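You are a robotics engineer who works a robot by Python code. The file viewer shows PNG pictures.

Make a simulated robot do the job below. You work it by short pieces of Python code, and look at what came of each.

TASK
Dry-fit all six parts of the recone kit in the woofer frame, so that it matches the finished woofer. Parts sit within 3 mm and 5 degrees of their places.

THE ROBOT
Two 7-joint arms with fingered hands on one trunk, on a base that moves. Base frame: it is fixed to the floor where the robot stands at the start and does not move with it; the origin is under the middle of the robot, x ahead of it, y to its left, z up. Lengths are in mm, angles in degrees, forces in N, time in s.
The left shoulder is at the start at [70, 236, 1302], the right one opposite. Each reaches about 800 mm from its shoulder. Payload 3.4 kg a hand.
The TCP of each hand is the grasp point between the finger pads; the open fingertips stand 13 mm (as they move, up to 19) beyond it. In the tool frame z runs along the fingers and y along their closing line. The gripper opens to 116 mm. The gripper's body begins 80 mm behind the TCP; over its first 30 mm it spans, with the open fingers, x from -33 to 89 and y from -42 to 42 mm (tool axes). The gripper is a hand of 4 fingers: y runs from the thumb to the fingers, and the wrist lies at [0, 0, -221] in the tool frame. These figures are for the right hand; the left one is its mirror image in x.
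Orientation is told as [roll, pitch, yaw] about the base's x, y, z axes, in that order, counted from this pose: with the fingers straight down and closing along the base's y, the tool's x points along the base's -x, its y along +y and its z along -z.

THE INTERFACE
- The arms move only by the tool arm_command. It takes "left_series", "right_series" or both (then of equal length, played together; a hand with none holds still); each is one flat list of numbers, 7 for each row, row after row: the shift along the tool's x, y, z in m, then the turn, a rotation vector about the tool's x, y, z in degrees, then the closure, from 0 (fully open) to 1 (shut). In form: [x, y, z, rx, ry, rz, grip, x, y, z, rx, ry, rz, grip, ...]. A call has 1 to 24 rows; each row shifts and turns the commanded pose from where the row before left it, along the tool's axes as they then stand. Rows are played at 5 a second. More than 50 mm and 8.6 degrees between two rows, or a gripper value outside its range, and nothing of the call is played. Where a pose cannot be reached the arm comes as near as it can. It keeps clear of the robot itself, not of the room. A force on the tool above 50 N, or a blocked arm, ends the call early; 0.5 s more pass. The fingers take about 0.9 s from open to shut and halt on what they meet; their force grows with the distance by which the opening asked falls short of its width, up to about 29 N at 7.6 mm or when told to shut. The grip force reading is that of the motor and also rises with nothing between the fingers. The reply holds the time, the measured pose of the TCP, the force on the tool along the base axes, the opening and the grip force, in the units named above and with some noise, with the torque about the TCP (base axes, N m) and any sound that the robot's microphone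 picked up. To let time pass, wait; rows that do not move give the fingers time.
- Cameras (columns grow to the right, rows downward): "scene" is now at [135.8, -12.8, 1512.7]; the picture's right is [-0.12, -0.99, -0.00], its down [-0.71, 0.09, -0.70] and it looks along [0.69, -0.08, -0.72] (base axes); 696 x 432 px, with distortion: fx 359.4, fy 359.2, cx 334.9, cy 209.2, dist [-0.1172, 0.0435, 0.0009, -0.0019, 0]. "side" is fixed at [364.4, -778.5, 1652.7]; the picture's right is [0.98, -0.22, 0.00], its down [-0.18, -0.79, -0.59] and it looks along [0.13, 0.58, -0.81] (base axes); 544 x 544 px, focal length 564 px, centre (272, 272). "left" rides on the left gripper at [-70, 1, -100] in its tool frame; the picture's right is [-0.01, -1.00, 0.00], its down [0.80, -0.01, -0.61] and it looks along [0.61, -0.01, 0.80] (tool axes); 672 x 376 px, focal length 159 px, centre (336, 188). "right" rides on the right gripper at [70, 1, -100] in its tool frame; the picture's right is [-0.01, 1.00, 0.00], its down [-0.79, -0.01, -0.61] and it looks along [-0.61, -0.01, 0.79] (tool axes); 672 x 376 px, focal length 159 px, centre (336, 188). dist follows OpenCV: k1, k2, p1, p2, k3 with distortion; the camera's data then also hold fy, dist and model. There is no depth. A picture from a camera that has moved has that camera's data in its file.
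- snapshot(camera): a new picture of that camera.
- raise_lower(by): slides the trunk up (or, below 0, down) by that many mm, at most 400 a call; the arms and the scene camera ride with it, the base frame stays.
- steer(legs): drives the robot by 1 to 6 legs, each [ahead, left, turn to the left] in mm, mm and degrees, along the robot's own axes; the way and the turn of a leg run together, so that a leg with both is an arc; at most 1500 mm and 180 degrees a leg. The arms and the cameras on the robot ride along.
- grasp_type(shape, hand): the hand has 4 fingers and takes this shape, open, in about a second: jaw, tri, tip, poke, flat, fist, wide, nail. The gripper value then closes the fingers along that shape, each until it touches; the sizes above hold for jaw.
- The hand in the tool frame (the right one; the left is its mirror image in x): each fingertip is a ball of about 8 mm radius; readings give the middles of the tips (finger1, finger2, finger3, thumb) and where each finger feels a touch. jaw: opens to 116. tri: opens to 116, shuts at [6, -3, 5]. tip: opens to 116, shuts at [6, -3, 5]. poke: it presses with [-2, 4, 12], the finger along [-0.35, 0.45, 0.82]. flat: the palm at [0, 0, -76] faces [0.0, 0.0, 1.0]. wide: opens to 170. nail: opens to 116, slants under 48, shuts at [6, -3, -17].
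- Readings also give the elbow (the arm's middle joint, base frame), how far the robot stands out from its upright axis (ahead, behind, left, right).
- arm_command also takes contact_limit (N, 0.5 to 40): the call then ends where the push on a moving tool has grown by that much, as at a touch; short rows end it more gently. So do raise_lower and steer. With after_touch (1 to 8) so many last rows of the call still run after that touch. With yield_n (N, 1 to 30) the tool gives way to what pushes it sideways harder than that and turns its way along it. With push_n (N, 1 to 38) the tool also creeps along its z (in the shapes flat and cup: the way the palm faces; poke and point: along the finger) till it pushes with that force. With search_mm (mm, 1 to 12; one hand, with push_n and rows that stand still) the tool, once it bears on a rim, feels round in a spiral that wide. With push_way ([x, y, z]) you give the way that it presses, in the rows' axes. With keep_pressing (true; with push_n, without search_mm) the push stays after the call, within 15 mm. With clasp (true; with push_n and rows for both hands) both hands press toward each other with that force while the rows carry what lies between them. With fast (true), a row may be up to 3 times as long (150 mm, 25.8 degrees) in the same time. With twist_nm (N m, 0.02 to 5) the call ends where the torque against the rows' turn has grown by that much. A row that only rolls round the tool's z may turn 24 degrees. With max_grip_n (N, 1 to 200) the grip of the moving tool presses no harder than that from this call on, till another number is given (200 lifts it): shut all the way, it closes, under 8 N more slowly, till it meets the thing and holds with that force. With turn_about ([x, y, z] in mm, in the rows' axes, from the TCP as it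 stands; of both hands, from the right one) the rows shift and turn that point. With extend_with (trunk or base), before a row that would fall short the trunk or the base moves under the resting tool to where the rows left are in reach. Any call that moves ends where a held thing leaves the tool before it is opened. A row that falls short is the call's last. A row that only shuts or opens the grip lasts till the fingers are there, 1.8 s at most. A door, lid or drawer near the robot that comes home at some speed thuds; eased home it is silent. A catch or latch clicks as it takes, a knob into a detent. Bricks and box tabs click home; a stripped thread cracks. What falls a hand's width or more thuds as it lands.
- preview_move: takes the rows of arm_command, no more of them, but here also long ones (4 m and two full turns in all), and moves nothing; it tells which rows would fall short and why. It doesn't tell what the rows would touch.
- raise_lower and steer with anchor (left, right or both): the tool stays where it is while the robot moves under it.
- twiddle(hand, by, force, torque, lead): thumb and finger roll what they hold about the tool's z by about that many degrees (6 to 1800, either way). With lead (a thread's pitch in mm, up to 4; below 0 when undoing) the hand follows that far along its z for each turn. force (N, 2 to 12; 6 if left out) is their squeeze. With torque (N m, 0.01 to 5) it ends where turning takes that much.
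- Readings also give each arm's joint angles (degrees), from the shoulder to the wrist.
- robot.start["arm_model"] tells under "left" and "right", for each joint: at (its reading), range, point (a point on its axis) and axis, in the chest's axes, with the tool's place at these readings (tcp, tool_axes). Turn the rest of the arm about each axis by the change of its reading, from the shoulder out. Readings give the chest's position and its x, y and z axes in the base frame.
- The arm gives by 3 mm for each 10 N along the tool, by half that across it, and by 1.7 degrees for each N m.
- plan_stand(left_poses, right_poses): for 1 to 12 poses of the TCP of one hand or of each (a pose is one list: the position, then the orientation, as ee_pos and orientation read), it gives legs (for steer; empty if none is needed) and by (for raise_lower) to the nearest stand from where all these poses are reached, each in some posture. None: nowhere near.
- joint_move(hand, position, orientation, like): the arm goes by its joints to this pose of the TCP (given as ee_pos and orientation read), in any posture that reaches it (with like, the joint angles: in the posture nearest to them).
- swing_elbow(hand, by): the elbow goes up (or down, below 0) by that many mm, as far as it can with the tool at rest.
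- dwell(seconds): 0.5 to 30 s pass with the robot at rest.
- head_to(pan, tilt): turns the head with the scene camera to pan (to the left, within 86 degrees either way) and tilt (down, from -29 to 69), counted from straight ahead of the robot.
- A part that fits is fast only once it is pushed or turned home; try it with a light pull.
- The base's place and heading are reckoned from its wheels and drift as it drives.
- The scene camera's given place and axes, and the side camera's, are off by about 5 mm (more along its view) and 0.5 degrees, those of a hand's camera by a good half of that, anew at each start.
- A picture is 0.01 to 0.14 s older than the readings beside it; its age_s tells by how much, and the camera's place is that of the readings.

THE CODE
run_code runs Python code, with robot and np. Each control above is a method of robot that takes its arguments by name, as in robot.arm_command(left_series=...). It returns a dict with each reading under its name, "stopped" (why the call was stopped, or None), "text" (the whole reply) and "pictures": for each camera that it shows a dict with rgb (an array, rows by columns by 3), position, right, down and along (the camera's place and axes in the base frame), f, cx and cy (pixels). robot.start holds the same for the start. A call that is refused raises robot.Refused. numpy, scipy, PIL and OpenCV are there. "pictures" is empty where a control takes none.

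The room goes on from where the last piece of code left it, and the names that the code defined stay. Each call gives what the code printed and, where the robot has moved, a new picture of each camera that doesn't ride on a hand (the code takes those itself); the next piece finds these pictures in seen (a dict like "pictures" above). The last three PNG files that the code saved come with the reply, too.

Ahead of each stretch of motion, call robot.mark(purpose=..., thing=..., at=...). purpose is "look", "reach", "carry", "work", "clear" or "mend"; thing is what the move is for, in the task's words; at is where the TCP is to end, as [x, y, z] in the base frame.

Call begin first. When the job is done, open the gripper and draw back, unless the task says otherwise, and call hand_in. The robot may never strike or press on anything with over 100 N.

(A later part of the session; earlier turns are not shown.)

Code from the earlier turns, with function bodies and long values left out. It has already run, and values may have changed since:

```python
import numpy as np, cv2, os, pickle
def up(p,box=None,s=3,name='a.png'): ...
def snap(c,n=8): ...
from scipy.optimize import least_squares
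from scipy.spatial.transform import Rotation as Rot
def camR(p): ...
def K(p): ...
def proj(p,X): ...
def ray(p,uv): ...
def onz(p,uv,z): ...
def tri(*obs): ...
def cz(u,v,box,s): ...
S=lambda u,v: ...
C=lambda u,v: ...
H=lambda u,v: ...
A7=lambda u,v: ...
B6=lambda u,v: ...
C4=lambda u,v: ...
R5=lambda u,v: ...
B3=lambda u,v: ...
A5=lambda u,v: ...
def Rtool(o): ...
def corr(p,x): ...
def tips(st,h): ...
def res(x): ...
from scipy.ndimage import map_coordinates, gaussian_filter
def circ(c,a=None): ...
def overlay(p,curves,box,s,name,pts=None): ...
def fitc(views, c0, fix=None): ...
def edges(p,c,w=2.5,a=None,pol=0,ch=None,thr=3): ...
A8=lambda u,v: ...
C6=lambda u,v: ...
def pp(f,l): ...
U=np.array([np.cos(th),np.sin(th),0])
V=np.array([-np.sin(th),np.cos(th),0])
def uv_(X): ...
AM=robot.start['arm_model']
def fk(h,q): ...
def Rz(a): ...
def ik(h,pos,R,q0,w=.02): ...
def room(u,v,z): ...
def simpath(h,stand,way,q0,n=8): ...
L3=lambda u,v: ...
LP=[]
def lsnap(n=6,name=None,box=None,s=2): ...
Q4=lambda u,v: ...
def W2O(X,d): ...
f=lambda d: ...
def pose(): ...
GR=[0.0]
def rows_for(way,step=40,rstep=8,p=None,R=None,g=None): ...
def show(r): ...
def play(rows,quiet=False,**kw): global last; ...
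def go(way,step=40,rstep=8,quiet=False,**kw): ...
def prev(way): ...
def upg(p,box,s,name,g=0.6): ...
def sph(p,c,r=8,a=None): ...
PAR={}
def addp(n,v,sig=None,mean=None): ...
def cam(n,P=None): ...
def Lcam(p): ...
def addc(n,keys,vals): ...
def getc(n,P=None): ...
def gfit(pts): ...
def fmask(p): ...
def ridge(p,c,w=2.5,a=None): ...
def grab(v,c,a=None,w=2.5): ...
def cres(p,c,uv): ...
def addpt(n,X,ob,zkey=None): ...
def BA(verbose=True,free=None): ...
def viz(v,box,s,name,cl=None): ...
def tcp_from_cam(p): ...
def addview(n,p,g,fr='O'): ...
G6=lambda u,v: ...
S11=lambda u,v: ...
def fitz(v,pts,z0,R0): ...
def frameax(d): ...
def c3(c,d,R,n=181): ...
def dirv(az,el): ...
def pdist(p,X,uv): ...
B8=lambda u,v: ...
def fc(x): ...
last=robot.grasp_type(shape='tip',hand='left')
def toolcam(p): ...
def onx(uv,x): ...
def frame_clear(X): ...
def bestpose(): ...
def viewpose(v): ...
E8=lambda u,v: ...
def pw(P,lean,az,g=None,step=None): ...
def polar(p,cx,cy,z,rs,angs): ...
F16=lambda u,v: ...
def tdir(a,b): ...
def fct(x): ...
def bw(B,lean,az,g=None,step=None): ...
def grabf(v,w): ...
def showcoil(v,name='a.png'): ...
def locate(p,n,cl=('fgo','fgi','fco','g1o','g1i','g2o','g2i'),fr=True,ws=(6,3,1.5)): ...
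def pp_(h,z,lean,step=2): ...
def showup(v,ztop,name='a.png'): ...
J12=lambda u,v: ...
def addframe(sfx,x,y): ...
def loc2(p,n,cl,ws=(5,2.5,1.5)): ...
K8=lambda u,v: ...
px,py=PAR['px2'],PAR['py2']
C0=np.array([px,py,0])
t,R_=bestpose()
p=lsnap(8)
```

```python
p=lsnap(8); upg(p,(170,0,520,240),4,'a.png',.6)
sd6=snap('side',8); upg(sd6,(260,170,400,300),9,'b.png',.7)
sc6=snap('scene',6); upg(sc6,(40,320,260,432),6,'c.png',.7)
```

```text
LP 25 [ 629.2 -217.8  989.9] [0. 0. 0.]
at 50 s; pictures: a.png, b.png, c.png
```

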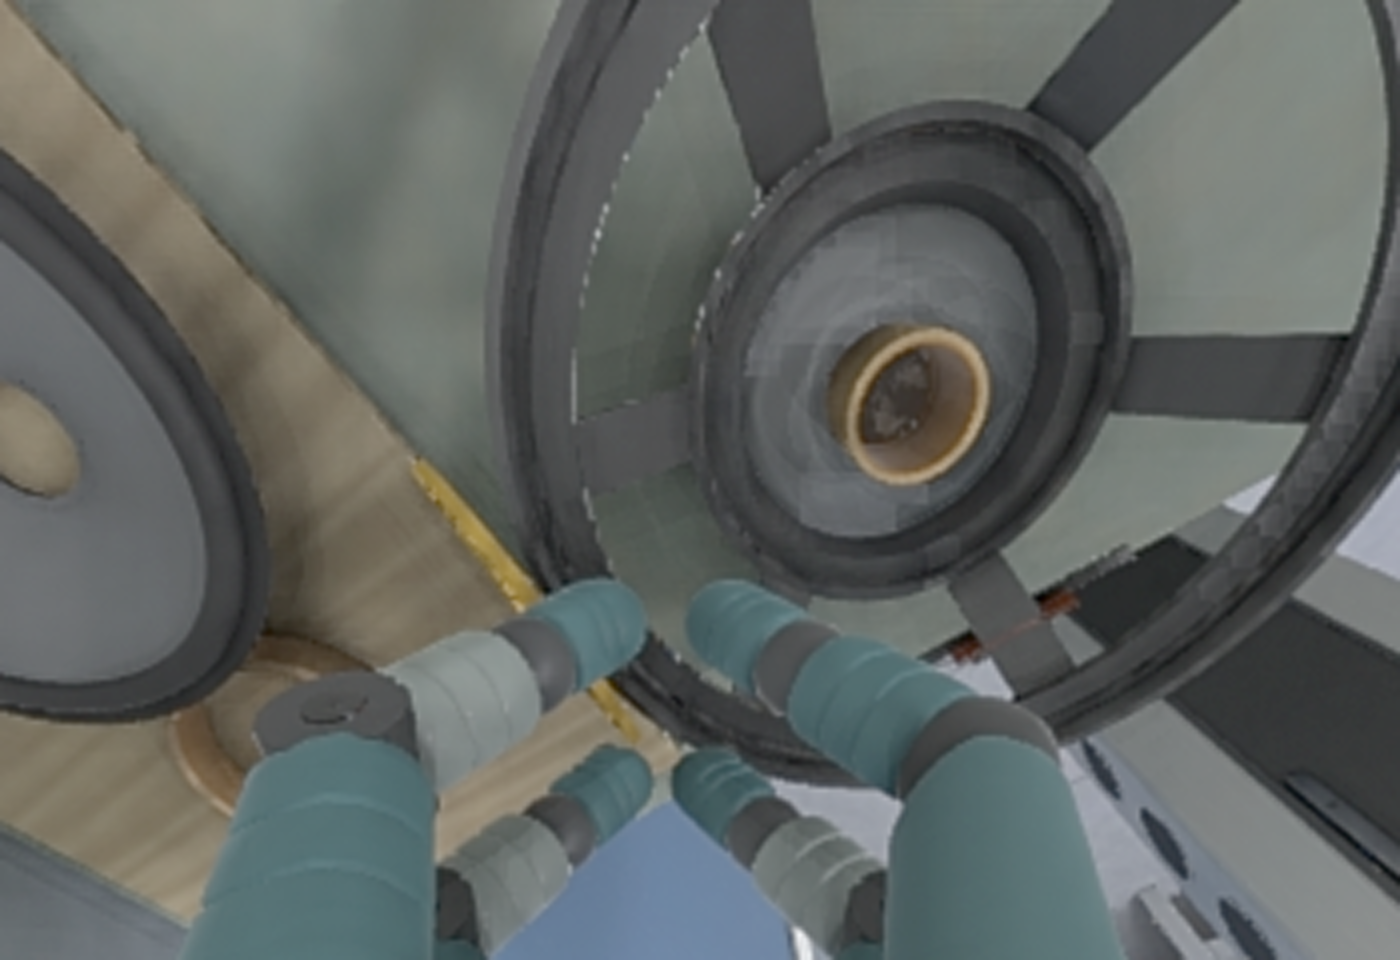

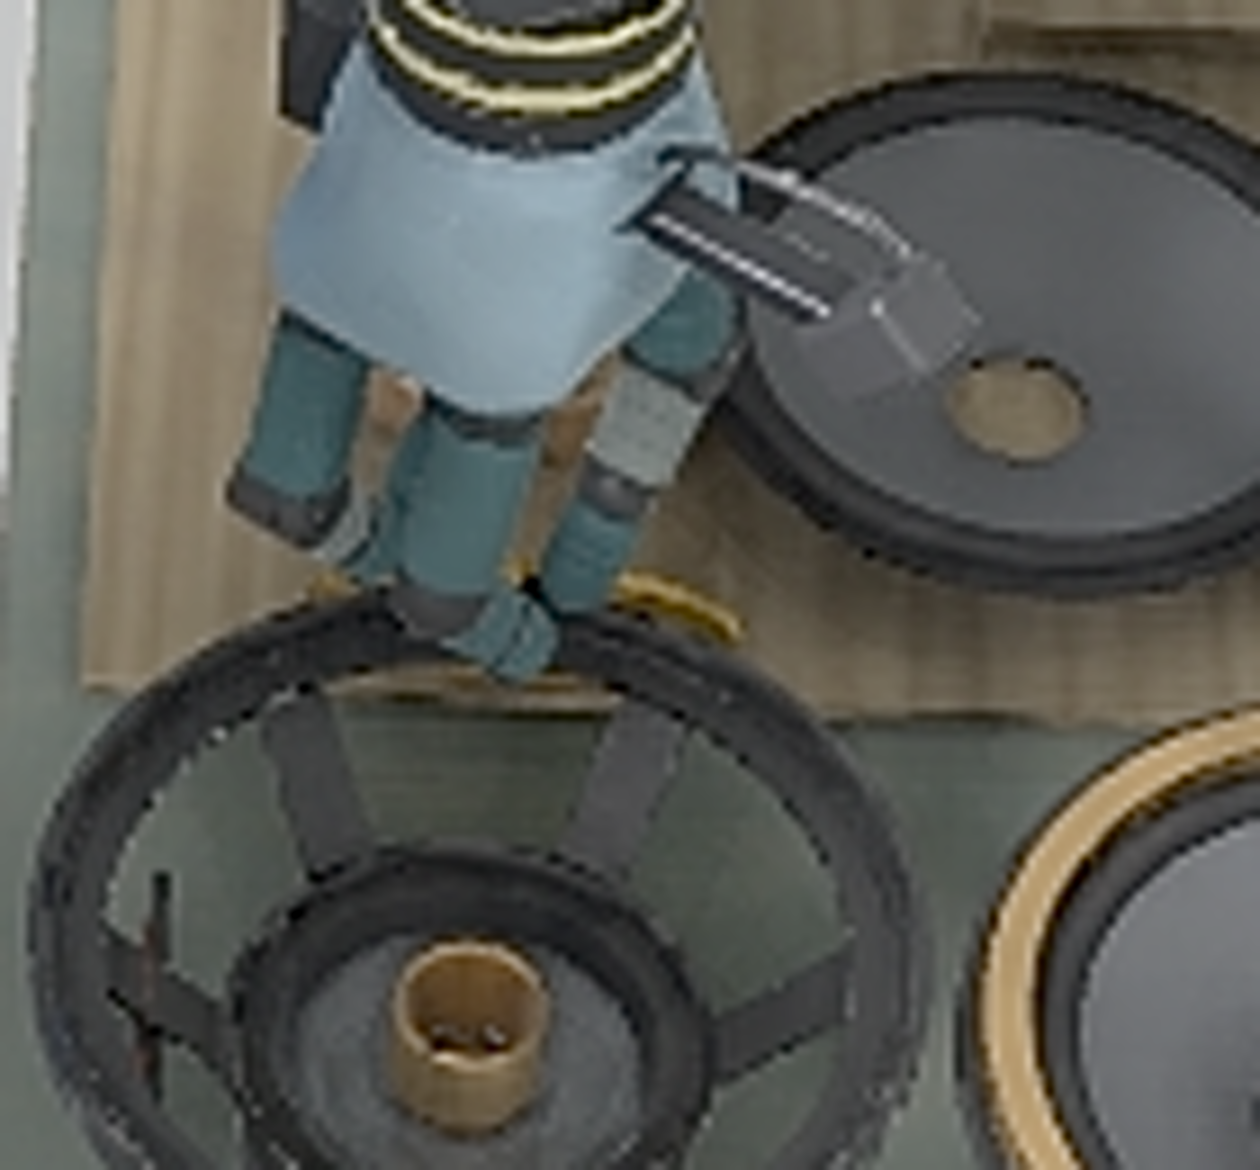

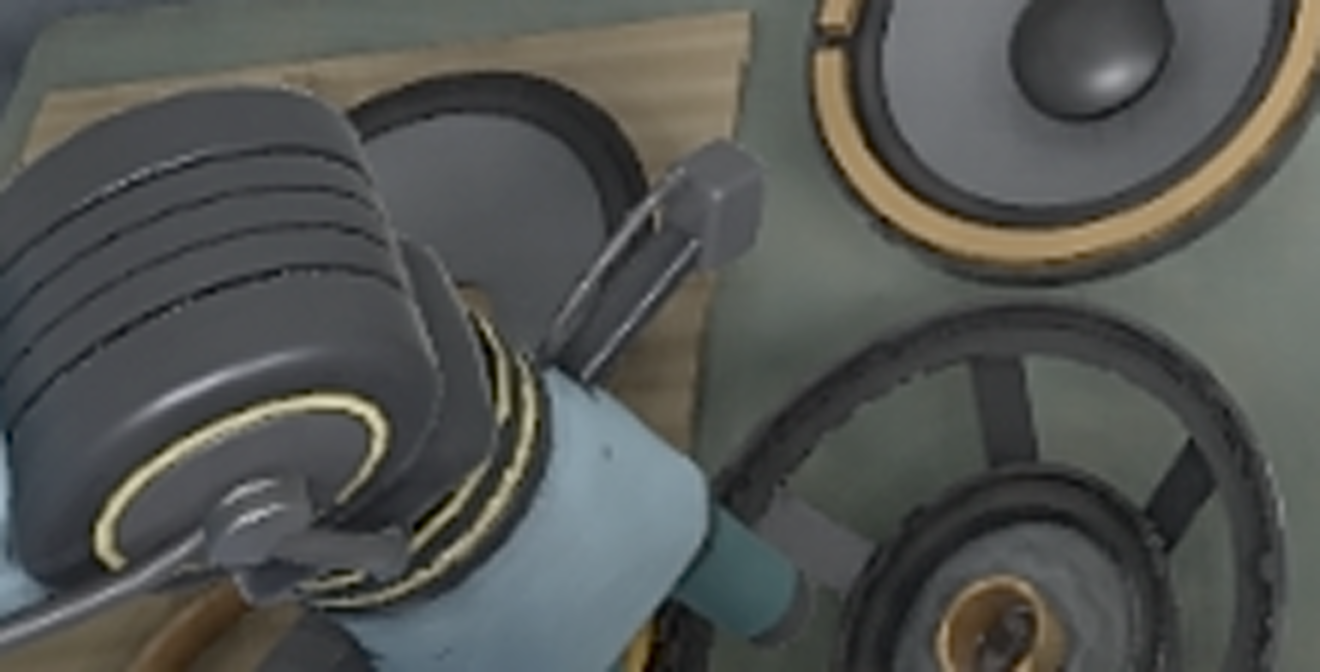

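```python
loc2(LP[25],'p25',['rin2','kci','kco','kh','ct2o','ct2i'])
addview('sd6',sd6,'sd','W')
upg(LP[25],(265,105,340,195),12,'a.png',.7)
q=cam('p25'); s6=cam('sd6'); W4=lambda u,v:cz(u,v,(170,0),4); S9=lambda u,v:cz(u,v,(260,170),9)
def fd(x):
    c=x[:3]; n=dirv(x[3],x[4]); X=c3(c,n,45.6,361); uv=proj(q,X)
    e1=W4(419,462); e2=W4(634,738); dd=(e2-e1)/np.linalg.norm(e2-e1); nn=np.array([-dd[1],dd[0]]); s_=(uv-e1)@dd
    low=X[X[:,2].argmin()]; top=X[X[:,2].argmax()]
    u2=proj(s6,X)
    return np.r_[s_.min(),s_.max()-np.linalg.norm(e2-e1),(uv[s_.argmin()]-e1)@nn,(uv[s_.argmax()]-e1)@nn,
       (low[2]-786)/.7,pdist(s6,X,pp(S9,[(650,582),(710,612),(525,567),(325,585)]))*.7,(np.hypot(top[0]-px,top[1]-py)-88)/4]
so=least_squares(fd,[605,-125,822,75,35]); print(so.x.round(1),so.fun.round(1),uv_(so.x[:3])); SP=so.x
X=c3(SP[:3],dirv(SP[3],SP[4]),45.6); print(X[X[:,2].argmax()],X[X[:,2].argmin()])
overlay(q,[X],(240,90,380,210),8,'b.png'); overlay(s6,[X],(280,215,360,265),14,'c.png')
```

```text
p25 [1.31, 0.48, 0.36, -0.05, -0.05, 0.06] {'rin2': (20, 0.34), 'kci': (45, 0.22), 'kco': (35, 0.2), 'kh': (24, 0.25), 'ct2o': (24, 0.2), 'ct2i': (24, 0.18)}
[ 606.6 -136.3  826.5   69.6   26.4] [-1.1  1.5  0.4  0.2 -0.5  0.7  0.1  0.1 -0.5 -0.9] [[621.  22. 826.]]
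[ 599.49921417 -155.23463922  867.34943119] [ 613.64616732 -117.26698311  785.64410207]
at 50 s; pictures: a.png, b.png, c.png
```

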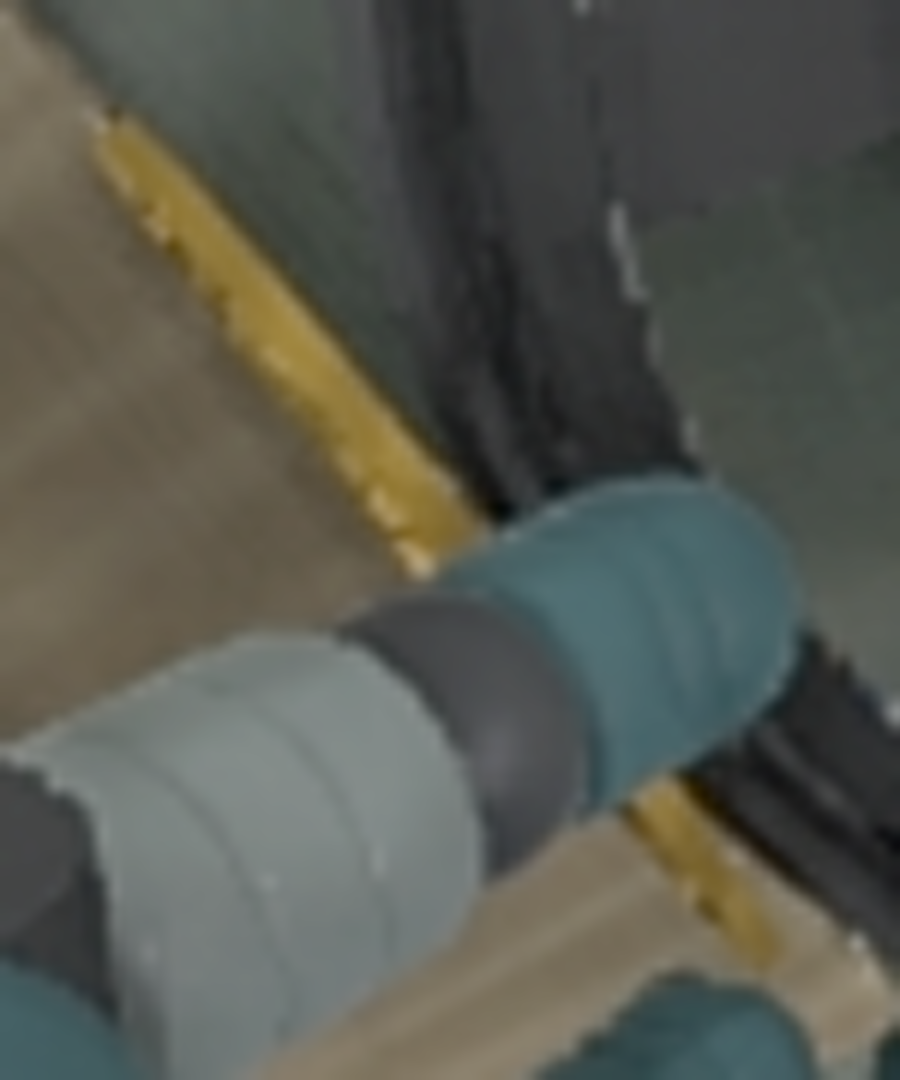

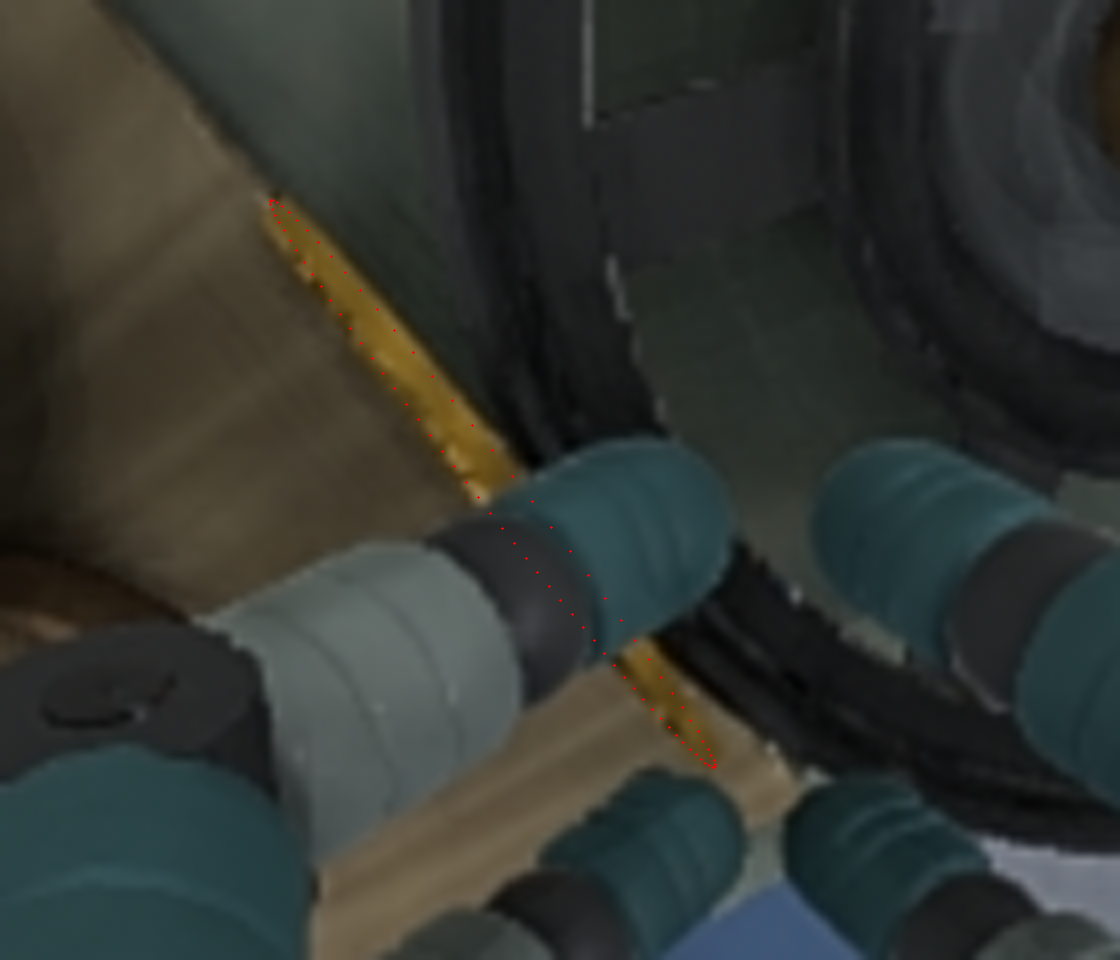

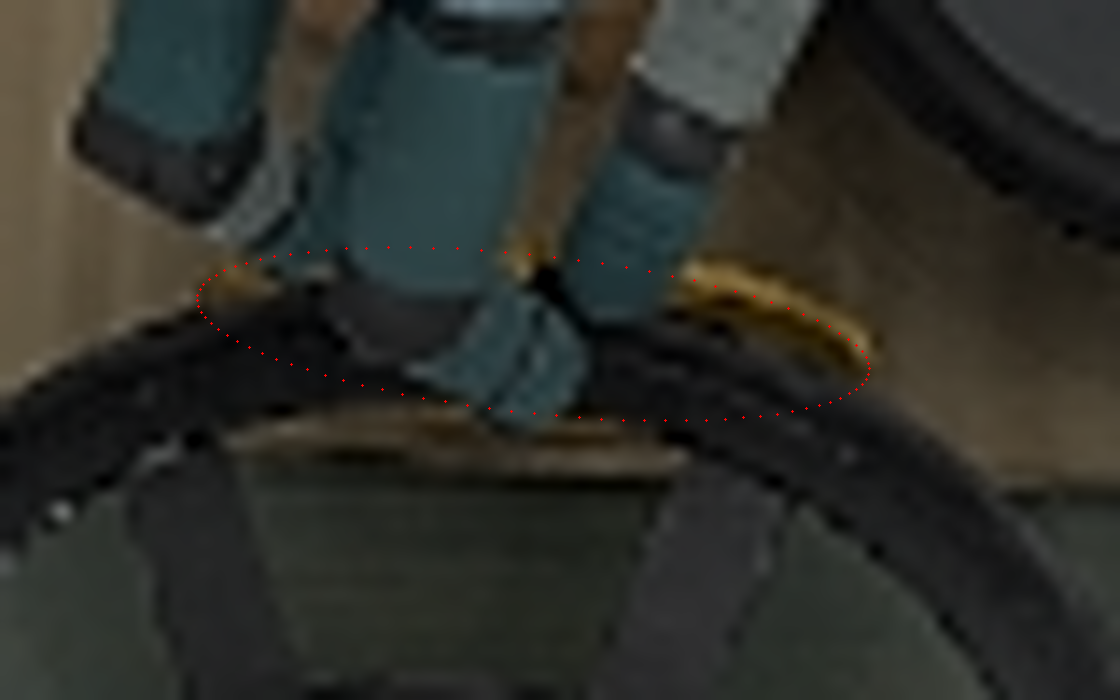

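```python
def Rgrasp(n,roll):
    z=-n; x=np.array([0,0,-1.])-z*(z@[0,0,-1.]); x/=np.linalg.norm(x); R=np.c_[x,np.cross(z,x),z]
    return R@Rz(roll)
nS=dirv(SP[3],SP[4]); cS=SP[:3]
for roll in (12,-12):
    R=Rgrasp(nS,roll); print(roll,R[:,1].round(2))
Rg=Rgrasp(nS,-12) if Rgrasp(nS,-12)[2,1]*np.sign(Rgrasp(nS,-12)[:,1]@U)>0 else Rgrasp(nS,12)
print(Rg.round(2))
def cone_clear(X):
    r=np.hypot(X[0]-PAR['kx'],X[1]-PAR['ky']); prof=np.array([[16,788],[64,817],[66,821],[69,822],[73,820],[75,817],[80,817]])
    P=np.concatenate([np.linspace(a,b,30) for a,b in zip(prof[:-1],prof[1:])]); return np.hypot(P[:,0]-r,P[:,1]-X[2]).min()
HP=[(x,s*y,z) for x in(-19,19) for s in(1,-1) for y,z in[(57,5),(60,-14),(60,-42),(36,-85)]]+[(60,12,-100),(60,-12,-100),(33,42,-80),(33,-42,-80)]
def chk(t,R):
    X=t+np.array(HP,float)@R.T; n_=dirv(SP[3],SP[4])
    dd=[np.hypot(max(0,np.linalg.norm((x-cS)-n_*((x-cS)@n_))-45.6),(x-cS)@n_) for x in X]
    print(t.round(),'minz',X[:,2].min().round(),'cone',round(min(cone_clear(x) for x in X),1),'frame',round(min(frame_clear(x) for x in X),1),'disc',round(min(dd),1))
t0_,R0_=viewpose('p25'); rv=Rot.from_matrix(R0_.T@Rg).as_rotvec(); print(np.degrees(np.linalg.norm(rv)))
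Rm=lambda f:R0_@Rot.from_rotvec(rv*f).as_matrix()
way=[(t0_+[4,14,18],Rm(.12),.6),(np.array([612,-100,905.]),Rm(.5),.25),(cS+62*nS+[0,0,14],Rm(.88),.14),(cS+50*nS,Rg,.14)]
for w in way+[(cS+4.7*nS,Rg)]: chk(w[0],w[1])
prev(way+[(cS+4.7*nS,Rg,.14)])
q_=np.array(last['left_joint angles']); ch=np.array(last['chest position']); Rc=np.array(last['chest axes']).T
for w in way+[(cS+4.7*nS,Rg)]:
    q_,e=ik('left',Rc.T@(w[0]-ch),Rc.T@w[1],q_); print(q_.round(),round(e,1),uv_(Rc@fk('left',q_)[2][3]+ch),uv_(Rc@fk('left',q_)[2][5]+ch))
```

```text
12 [ 0.88 -0.43  0.19]
-12 [ 0.95 -0.25 -0.19]
[[ 0.35  0.88 -0.31]
 [ 0.33 -0.43 -0.84]
 [-0.88  0.19 -0.44]]
92.71971546689596
[ 587. -150.  908.] minz 898.0 cone 92.4 frame 44.7 disc 53.1
[ 612. -100.  905.] minz 886.0 cone 65.3 frame 61.7 disc 61.3
[626. -84. 868.] minz 844.0 cone 33.2 frame 71.2 disc 59.9
[622. -94. 849.] minz 819.0 cone 22.7 frame 56.3 disc 47.3
[ 608. -132.  829.] minz 799.0 cone 6.1 frame 17.3 disc 14.5
left hand would fall short: row 8, 9, 10, 11, 12, 13, 14, 15, 16 (row 8: joint 7 at its end (1 is at the shoulder); short by 8.0 mm and 7.0 degrees; another posture of the arm reaches the last pose; with extend_with the robot looks for a place from which the rows are in reach)
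left fingertips at the last pose, as now bent (base frame): [[608.0, -144.0, 846.0], [619.0, -132.0, 812.0], [606.0, -124.0, 809.0], [591.0, -136.0, 842.0]]
[  34.   86.  -73.  132. -119.   57.  -79.] 0.0 [[ 419.  240. 1267.]] [[ 593.   32. 1127.]]
[  58.   97. -103.  113.  -60.   35. -170.] 0.2 [[ 378.  247. 1299.]] [[ 589.  177. 1090.]]
[ 102.   95. -145.  113.  -75.   37. -170.] 99.9 [[ 385.  245. 1278.]] [[ 598.  154. 1080.]]
[ -24.   54.    3.  101.  -90.   73. -170.] 120.9 [[ 346.  196. 1145.]] [[ 634.  162. 1052.]]
[ -20.   61.  -13.  105.  -90.   57. -170.] 112.6 [[ 363.  209. 1164.]] [[ 621.  119. 1030.]]
at 50 s; pictures: scene, side
```

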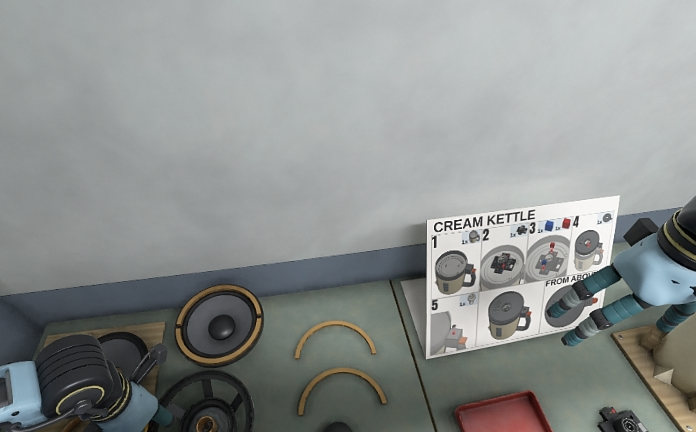

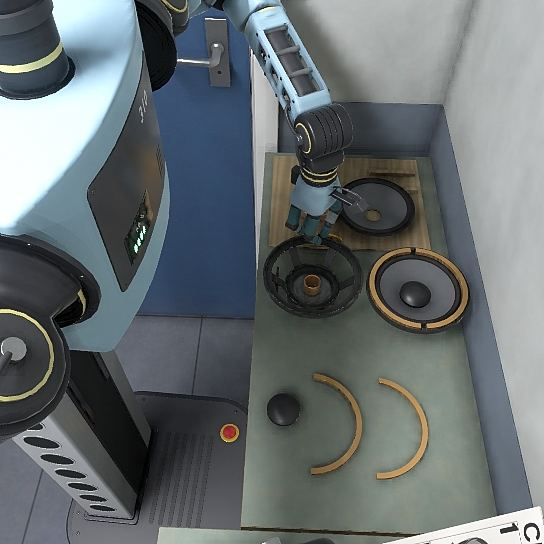

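```python
def allik(t,R,N=60,seed=0):
    rng=np.random.default_rng(seed); lo,hi=np.array(AM['left']['range']).T; out=[]
    for _ in range(N):
        q,e=ik('left',Rc.T@(t-ch),Rc.T@R,rng.uniform(lo,hi),w=.003)
        if e<1: out.append(q)
    return out
q0=np.array(last['left_joint angles']); lo,hi=np.array(AM['left']['range']).T
sol=allik(cS+4.7*nS,Rg,80); sol.sort(key=lambda q:np.abs(q-q0).sum())
for q_ in sol[:25]: print(q_.round(),'margin',np.minimum(q_-lo,hi-q_).min().round(),uv_(Rc@fk('left',q_)[2][3]+ch))
print(uv_(Rc@fk('left',sol[0])[2][5]+ch))
```

```text
[ 28.  62. -80.  61. -23.  72. 117.] margin 43.0 [[ 460.  196. 1170.]]
[  65.   54. -145.   61. -162.  -72.  -83.] margin 2.0 [[ 529.  174. 1206.]]
[  65.   54. -145.   61. -162.  -72.  -83.] margin 2.0 [[ 529.  174. 1206.]]
[  65.   54. -145.   61. -162.  -72.  -83.] margin 2.0 [[ 529.  174. 1206.]]
[  65.   54. -145.   61. -162.  -72.  -83.] margin 2.0 [[ 529.  174. 1206.]]
[  65.   54. -145.   61. -162.  -72.  -83.] margin 2.0 [[ 529.  174. 1206.]]
[  65.   54. -145.   61. -162.  -72.  -83.] margin 2.0 [[ 529.  174. 1206.]]
[  65.   54. -145.   61. -162.  -72.  -83.] margin 2.0 [[ 529.  174. 1206.]]
[  65.   54. -145.   61. -162.  -72.  -83.] margin 2.0 [[ 529.  174. 1206.]]
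[  65.   54. -145.   61. -162.  -72.  -83.] margin 2.0 [[ 529.  174. 1206.]]
[  65.   54. -145.   61. -162.  -72.  -83.] margin 2.0 [[ 529.  174. 1206.]]
[ 18.  60. -62.  61. -33.  75. 121.] margin 40.0 [[ 443.  193. 1156.]]
[ 16.  60. -59.  61. -35.  75. 122.] margin 40.0 [[ 440.  192. 1154.]]
[ 14.  59. -55.  61. -37.  76. 123.] margin 39.0 [[ 437.  191. 1150.]]
[  41.   62. -101.   61.  -12.   71.  112.] margin 44.0 [[ 479.  195. 1183.]]
[ 12.  58. -51.  61. -40.  77. 124.] margin 38.0 [[ 433.  190. 1147.]]
[  52.   60. -119.   61.   -0.   70.  106.] margin 28.0 [[ 498.  190. 1194.]]
[  55.   59. -124.   61.    3.   70.  105.] margin 23.0 [[ 504.  188. 1196.]]
[  56.   59. -127.   61.    4.   70.  104.] margin 20.0 [[ 506.  187. 1198.]]
[  57.   58. -130.   61.    6.   70.  103.] margin 17.0 [[ 510.  185. 1199.]]
[ -3.  43. -10.  61. -71.  90. 133.] margin 25.0 [[ 399.  152. 1097.]]
[ -3.  40.  -6.  61. -76.  93. 134.] margin 22.0 [[ 396.  144. 1090.]]
[  65.   54. -145.   61.   18.   72.   97.] margin 2.0 [[ 529.  175. 1206.]]
[  65.   54. -145.   61.   18.   72.   97.] margin 2.0 [[ 529.  175. 1206.]]
[   2.   18.   29.   61. -115.  113.  132.] margin 2.0 [[ 410.   67. 1047.]]
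[[642. 224. 927.]]
at 50 s; pictures: none, as the robot has not moved
```

```python
pre=cS+60*nS+[0,0,8]
qg,e=ik('left',Rc.T@(pre-ch),Rc.T@Rg,np.array([30,66,-80,64,-23,72,117.]),w=.01); print(qg.round(),e)
HP2=np.array([(x,s*y,z) for x in(-19,19) for s in(1,-1) for y,z in[(15,5),(40,5),(57,5),(60,-42),(36,-85)]]+[(60,12,-100),(60,-12,-100),(-89,15,-85),(-89,-15,-85),(-89,0,-120)],float)
def jpath(qa,qb):
    for f in np.linspace(0,1,11):
        t,R,P=fk('left',qa+(qb-qa)*f); t=Rc@t+ch; R=Rc@R; X=t+HP2@R.T
        dd=[np.hypot(max(0,np.linalg.norm((x-cS)-nS*((x-cS)@nS))-45.6),(x-cS)@nS) for x in X]
        print(round(f,1),uv_(t)[0],'minz',X[:,2].min().round(),'maxv',(X@V).max().round(),'cone',round(min(cone_clear(x) for x in X)),'frame',round(min(frame_clear(x) for x in X)),'disc',round(min(dd)),'el',uv_(Rc@P[3]+ch)[0],'wr',uv_(Rc@P[5]+ch)[0])
jpath(q0,qg)
pre2=cS+70*nS+[0,0,45]
qg2,e=ik('left',Rc.T@(pre2-ch),Rc.T@Rg,qg,w=.01); print(qg2.round(),e); jpath(q0,qg2)
```

```text
[ 31.  67. -80.  58. -23.  80. 117.] 0.0009884196880801557
0.0 [602. -11. 890.] minz 885.0 maxv 49.0 cone 85 frame 26 disc 21 el [ 446.  225. 1227.] wr [ 602.   -9. 1111.]
0.1 [581.   7. 870.] minz 859.0 maxv 70.0 cone 77 frame 11 disc 10 el [ 447.  224. 1223.] wr [ 620.   12. 1088.]
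0.2 [562.  19. 857.] minz 844.0 maxv 85.0 cone 89 frame 1 disc 6 el [ 449.  222. 1219.] wr [ 634.   35. 1066.]
0.3 [547.  27. 849.] minz 825.0 maxv 111.0 cone 67 frame 1 disc 0 el [ 450.  220. 1216.] wr [ 646.   61. 1045.]
0.4 [538.  30. 846.] minz 810.0 maxv 142.0 cone 74 frame 3 disc 2 el [ 451.  219. 1212.] wr [ 654.   89. 1025.]
0.5 [536.  32. 845.] minz 801.0 maxv 160.0 cone 69 frame 28 disc 13 el [ 452.  217. 1208.] wr [ 660.  118. 1008.]
0.6 [542.  33. 847.] minz 800.0 maxv 161.0 cone 64 frame 28 disc 7 el [ 453.  215. 1204.] wr [663. 148. 993.]
0.7 [554.  37. 849.] minz 798.0 maxv 151.0 cone 65 frame 15 disc 11 el [ 454.  213. 1200.] wr [662. 179. 980.]
0.8 [574.  44. 852.] minz 802.0 maxv 139.0 cone 45 frame 11 disc 8 el [ 455.  211. 1196.] wr [660. 211. 970.]
0.9 [599.  56. 856.] minz 814.0 maxv 161.0 cone 40 frame 33 disc 26 el [ 456.  209. 1193.] wr [654. 242. 963.]
1.0 [627.  76. 861.] minz 832.0 maxv 192.0 cone 32 frame 61 disc 59 el [ 457.  207. 1189.] wr [647. 273. 959.]
[ 33.  74. -79.  67. -23.  80. 121.] 0.0009743843908681832
0.0 [602. -11. 890.] minz 885.0 maxv 49.0 cone 85 frame 26 disc 21 el [ 446.  225. 1227.] wr [ 602.   -9. 1111.]
0.1 [581.   8. 874.] minz 863.0 maxv 71.0 cone 79 frame 12 disc 13 el [ 446.  225. 1226.] wr [ 618.   13. 1092.]
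0.2 [562.  21. 864.] minz 852.0 maxv 87.0 cone 97 frame 3 disc 3 el [ 446.  225. 1226.] wr [ 631.   37. 1074.]
0.3 [547.  30. 860.] minz 836.0 maxv 114.0 cone 79 frame 0 disc 5 el [ 445.  225. 1225.] wr [ 642.   63. 1057.]
0.4 [538.  35. 860.] minz 825.0 maxv 147.0 cone 82 frame 6 disc 5 el [ 445.  225. 1224.] wr [ 651.   92. 1042.]
0.5 [536.  38. 863.] minz 820.0 maxv 165.0 cone 75 frame 26 disc 0 el [ 445.  224. 1223.] wr [ 656.  122. 1029.]
0.6 [542.  40. 869.] minz 823.0 maxv 166.0 cone 70 frame 38 disc 19 el [ 445.  224. 1223.] wr [ 659.  153. 1019.]
0.7 [555.  44. 875.] minz 825.0 maxv 156.0 cone 72 frame 34 disc 30 el [ 444.  224. 1222.] wr [ 660.  185. 1010.]
0.8 [574.  52. 883.] minz 834.0 maxv 145.0 cone 77 frame 41 disc 35 el [ 444.  224. 1221.] wr [ 658.  217. 1005.]
0.9 [599.  65. 892.] minz 850.0 maxv 170.0 cone 75 frame 57 disc 53 el [ 444.  224. 1220.] wr [ 654.  250. 1001.]
1.0 [628.  85. 903.] minz 873.0 maxv 201.0 cone 70 frame 89 disc 85 el [ 443.  224. 1220.] wr [ 647.  282. 1001.]
at 50 s; pictures: none, as the robot has not moved
```

```python
up1=np.array([602,-135,985.])
q1,e=ik('left',Rc.T@(up1-ch),Rc.T@Rtool([0,0,-51]),q0,w=.02); print(q1.round(),e)
pre2=cS+32*nS+[0,0,105]
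qg2,e=ik('left',Rc.T@(pre2-ch),Rc.T@Rg,np.array([36,80,-78,85,-23,75,121.]),w=.01); print(qg2.round(),e); jpath(q1,qg2)
def ori(R): return [float(x) for x in Rot.from_matrix(R@np.diag([-1.,1,-1])).as_euler('xyz',degrees=True)]
print(ori(Rg))
# the way back with the spider in hand
q_=qg.copy()
def Rback(f): return Rtool([0,0,-110.4-115*f])@(Rot.from_rotvec(Rot.from_matrix(Rtool([0,0,-110.4]).T@Rg).as_rotvec()*(1-f)).as_matrix())
for f,P in [(0,cS+4.7*nS),(0,cS+12*nS+[0,0,40]),(.25,[612,-125,920]),(.5,[600,-160,935]),(.75,[580,-205,920]),(1,[px,py,890]),(1,[px,py,833])]:
    q_,e=ik('left',Rc.T@(np.array(P)-ch),Rc.T@Rback(f),q_); print(f,q_.round(),round(e,1),uv_(Rc@fk('left',q_)[2][3]+ch),uv_(Rc@fk('left',q_)[2][5]+ch))
```

```text
[  43.   88.  -64.  136. -107.   77.  -73.] 0.005067793527475014
[ 35.  83. -79.  84. -23.  73. 127.] 0.00032651805942261373
0.0 [617.  22. 985.] minz 980.0 maxv 82.0 cone 161 frame 121 disc 113 el [ 420.  242. 1283.] wr [ 617.   22. 1206.]
0.1 [599.  25. 970.] minz 958.0 maxv 90.0 cone 145 frame 105 disc 97 el [ 420.  241. 1281.] wr [ 630.   40. 1189.]
0.2 [584.  25. 960.] minz 945.0 maxv 94.0 cone 151 frame 92 disc 85 el [ 421.  241. 1278.] wr [ 642.   60. 1171.]
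0.3 [573.  23. 954.] minz 937.0 maxv 113.0 cone 152 frame 78 disc 70 el [ 422.  240. 1275.] wr [ 651.   81. 1153.]
0.4 [566.  21. 950.] minz 921.0 maxv 142.0 cone 131 frame 63 disc 55 el [ 423.  240. 1272.] wr [ 657.  103. 1135.]
0.5 [565.  19. 948.] minz 907.0 maxv 154.0 cone 120 frame 58 disc 53 el [ 423.  240. 1269.] wr [ 661.  125. 1117.]
0.6 [568.  18. 948.] minz 901.0 maxv 151.0 cone 120 frame 53 disc 46 el [ 424.  239. 1267.] wr [ 662.  149. 1100.]
0.7 [576.  20. 948.] minz 898.0 maxv 138.0 cone 113 frame 56 disc 51 el [ 424.  239. 1264.] wr [ 661.  173. 1084.]
0.8 [589.  26. 948.] minz 896.0 maxv 122.0 cone 117 frame 66 disc 61 el [ 424.  238. 1261.] wr [ 657.  198. 1069.]
0.9 [605.  36. 947.] minz 903.0 maxv 141.0 cone 126 frame 74 disc 69 el [ 424.  238. 1258.] wr [ 652.  223. 1056.]
1.0 [624.  51. 946.] minz 916.0 maxv 167.0 cone 118 frame 84 disc 79 el [ 425.  237. 1255.] wr [ 644.  248. 1044.]
[22.746435775736863, -61.20091602847569, -136.0038651991053]
0 [ 29.  62. -81.  61. -23.  72. 117.] 0.0 [[ 460.  196. 1170.]] [[642. 224. 927.]]
0 [ 30.  71. -80.  72. -23.  71. 121.] 0.0 [[ 447.  217. 1204.]] [[642. 230. 970.]]
0.25 [ 46.  74. -79.  87. -54.  79. 136.] 0.0 [[ 461.  222. 1234.]] [[ 712.  172. 1069.]]
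0.5 [ 54.  70. -80. 103. -78.  84. 143.] 0.0 [[ 485.  212. 1234.]] [[ 722.   56. 1123.]]
0.75 [  56.   63.  -84.  118. -102.   83.  144.] 0.0 [[ 510.  194. 1219.]] [[ 674.  -48. 1133.]]
1 [  53.   61.  -91.  127. -126.   75.  133.] 0.0 [[ 508.  190. 1206.]] [[ 609.  -82. 1111.]]
1 [  48.   56.  -94.  118. -131.   68.  133.] 0.0 [[ 511.  176. 1184.]] [[ 609.  -82. 1054.]]
at 50 s; pictures: none, as the robot has not moved
```

```python
robot.mark(purpose='mend',thing='spider',at=[float(x) for x in cS+4.7*nS])
GR[0]=.8
go([([585,-162,915],-51,.6,26),(up1,-51,.14,40)],quiet=True)
print(last['left_joint angles'],last['stopped'])
last=robot.joint_move(hand='left',position=[float(x) for x in pre2],orientation=ori(Rg),like=[float(x) for x in qg2]); show(last)
p=lsnap(6,'a.png')
```

```text
[42.1, 88.9, -63.8, 137.1, -106.6, 76.0, -73.3] None
stopped None
time 54.4
left_ee_pos [617.4, -110.2, 945.4]
left_orientation [22.8, -61.2, -136.3]
left_wrist_force [0.0, 0.5, 0.4]
left_wrist_torque [-0.01, -0.01, 0.0]
left_width 100.3
left_grasp_force 0.0
left_fingertips [[-19.4, 57.4, 5.2], [18.7, 58.4, 4.9], [18.8, -57.8, 4.3], [-18.8, -58.4, 4.8]]
left_joint angles [26.6, 83.2, -69.9, 84.6, -23.9, 73.2, 127.3]
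elbow uv [ 424.  234. 1254.] chest [216.1, -326.8, 1303.2]
LP 26 [ 624.7  -51.  1051.9] [0. 0. 0.]
at 54 s; pictures: scene, side, a.png
```

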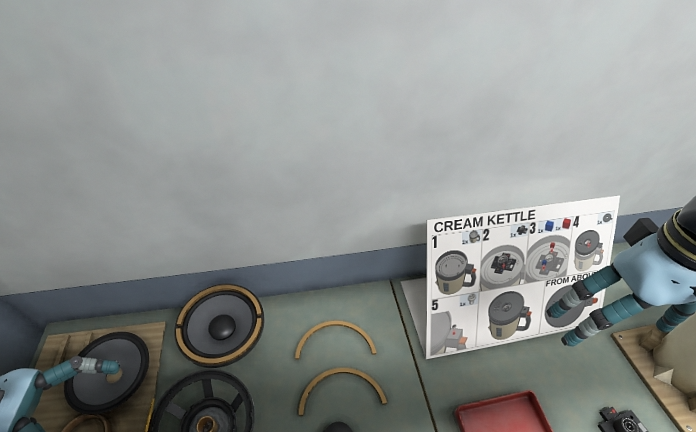

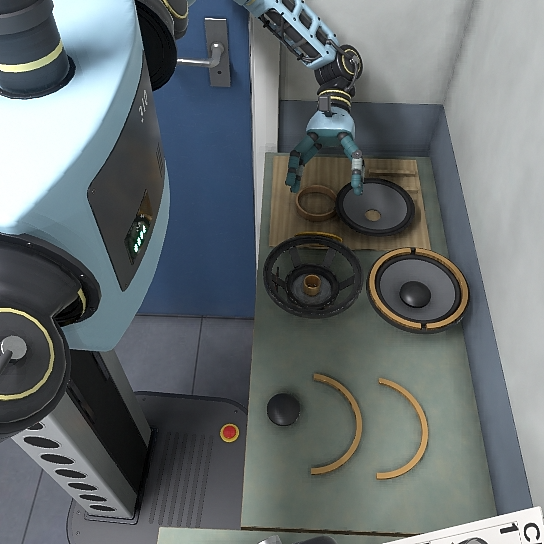

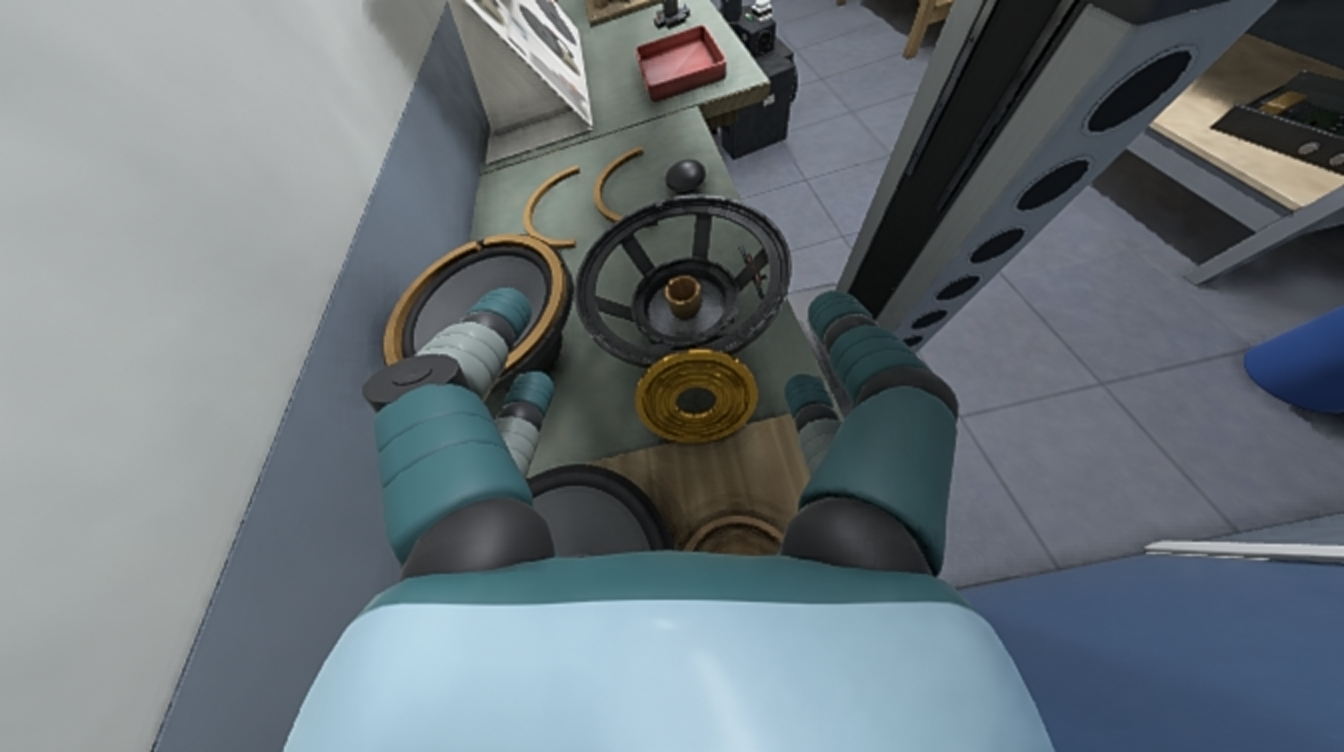

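```python
loc2(LP[26],'p26',['rin2','fgo','fgi','g1o','g1i','g2o','g2i','kci','ct2o'],ws=(2.5,1.5))
def edges3(p,X,Xo,w,pol,ch,thr):
    g=p['rgb'].astype(float)@np.array(ch,float); q=proj(p,X); t=np.roll(q,-1,0)-np.roll(q,1,0); t/=np.linalg.norm(t,axis=1)[:,None]
    n=np.c_[t[:,1],-t[:,0]]; n*=np.sign(np.sum(n*(proj(p,Xo)-q),1))[:,None]; ss=np.arange(-w-.5,w+.51,.1); out=[]; m=fmask(p)
    for qi,ni in zip(q,n):
        if not(2<qi[0]<g.shape[1]-3 and 2<qi[1]<g.shape[0]-3) or m[int(qi[1]),int(qi[0])]: continue
        d=(gaussian_filter(map_coordinates(g,[qi[1]+ss*ni[1],qi[0]+ss*ni[0]],order=1),5,order=1)*10*pol)[5:-5]; i=d.argmax()
        if 0<i<len(d)-1 and d[i]>thr: out.append(qi+ss[5+i]*ni)
    return np.array(out)
def sp_edges(q,c,n,w):
    Y=[.7,.3,-1]
    return edges3(q,c3(c,n,45.6,61)[:-1],c3(c,n,46.6,61)[:-1],w,-1,Y,6),edges3(q,c3(c,n,15.4,25)[:-1],c3(c,n,16.4,25)[:-1],w,1,Y,6)
q26=cam('p26'); q25=cam('p25')
def edgeon(c,n):
    X=c3(c,n,45.6,361); uv=proj(q25,X); e1=W4(419,462); e2=W4(634,738); dd=(e2-e1)/np.linalg.norm(e2-e1); nn=np.array([-dd[1],dd[0]]); s_=(uv-e1)@dd
    return np.r_[(uv[s_.argmin()]-e1)@nn,(uv[s_.argmax()]-e1)@nn]
def fitsp(views,x0,ws=(4,2,1.2),extra=None):
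    x=np.array(x0,float)
    for w in ws:
        E=[(q,)+sp_edges(q,x[:3],dirv(x[3],x[4]),w) for q in views]
        def f(x):
            c=x[:3]; n=dirv(x[3],x[4]); r=[]
            for q,eo,ei in E:
                r+=list(pdist(q,c3(c,n,45.6,361),eo)); r+=list(pdist(q,c3(c,n,15.4,121),ei)*.5) if len(ei) else []
            if extra: r+=list(extra(c,n))
            return np.array(r)
        so=least_squares(f,x,loss='soft_l1',f_scale=.4); x=so.x
    print(x.round(1),np.median(np.abs(so.fun)).round(2),[(len(a),len(b)) for _,a,b in E]); return x
SP=fitsp([q26],SP,extra=lambda c,n:2*edgeon(c,n)); cS=SP[:3]; nS=dirv(SP[3],SP[4]); print(c3(cS,nS,45.6)[:,2].min())
Rg=Rgrasp(nS,12); t,R_=viewpose('p26')
for w in [cS+30*nS+[0,0,40],cS+26*nS,cS+4.7*nS]: chk(w,Rg)
play(rows_for([(cS+30*nS+[0,0,35],Rg,.14,36),(cS+26*nS,Rg,.14,18)],p=t,R=R_))
p=lsnap(8); upg(p,(200,60,470,260),5,'a.png',.8)
```

```text
p26 [1.23, 2.79, -2.01, 0.12, -0.17, -0.07] {'rin2': (38, 0.23), 'g1o': (22, 0.14), 'g1i': (21, 0.14), 'g2o': (27, 0.16), 'g2i': (27, 0.32), 'kci': (11, 0.19), 'ct2o': (23, 0.34), 'fgo': (32, 0.16), 'fgi': (33, 0.27)}
[ 606.3 -136.   826.8   69.2   28.3] 0.22 [(60, 24)]
786.6760895779556
[ 616. -111.  881.] minz 852.0 cone 58.6 frame 57.2 disc 44.4
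[ 614. -115.  839.] minz 810.0 cone 20.8 frame 33.4 disc 25.5
[ 608. -132.  829.] minz 800.0 cone 10.1 frame 16.2 disc 14.5
stopped None
time 55.9
left_ee_pos [612.7, -116.6, 840.6]
left_orientation [21.3, -59.5, -134.9]
left_wrist_force [-0.9, -0.7, -0.2]
left_wrist_torque [0.01, -0.02, -0.03]
left_width 100.3
left_grasp_force 0.1
left_fingertips [[-19.4, 57.4, 5.2], [18.7, 58.4, 4.9], [18.8, -57.8, 4.3], [-18.8, -58.4, 4.8]]
left_joint angles [23.7, 65.2, -72.1, 63.4, -27.8, 73.1, 119.5]
elbow uv [ 448.  204. 1178.] chest [216.2, -327.0, 1303.2]
>> left joints allow a turn about the tool's z of: [300.0, -60.0]
LP 27 [618.5 -60.8 947. ] [0. 0. 0.]
at 56 s; pictures: scene, side, a.png
```

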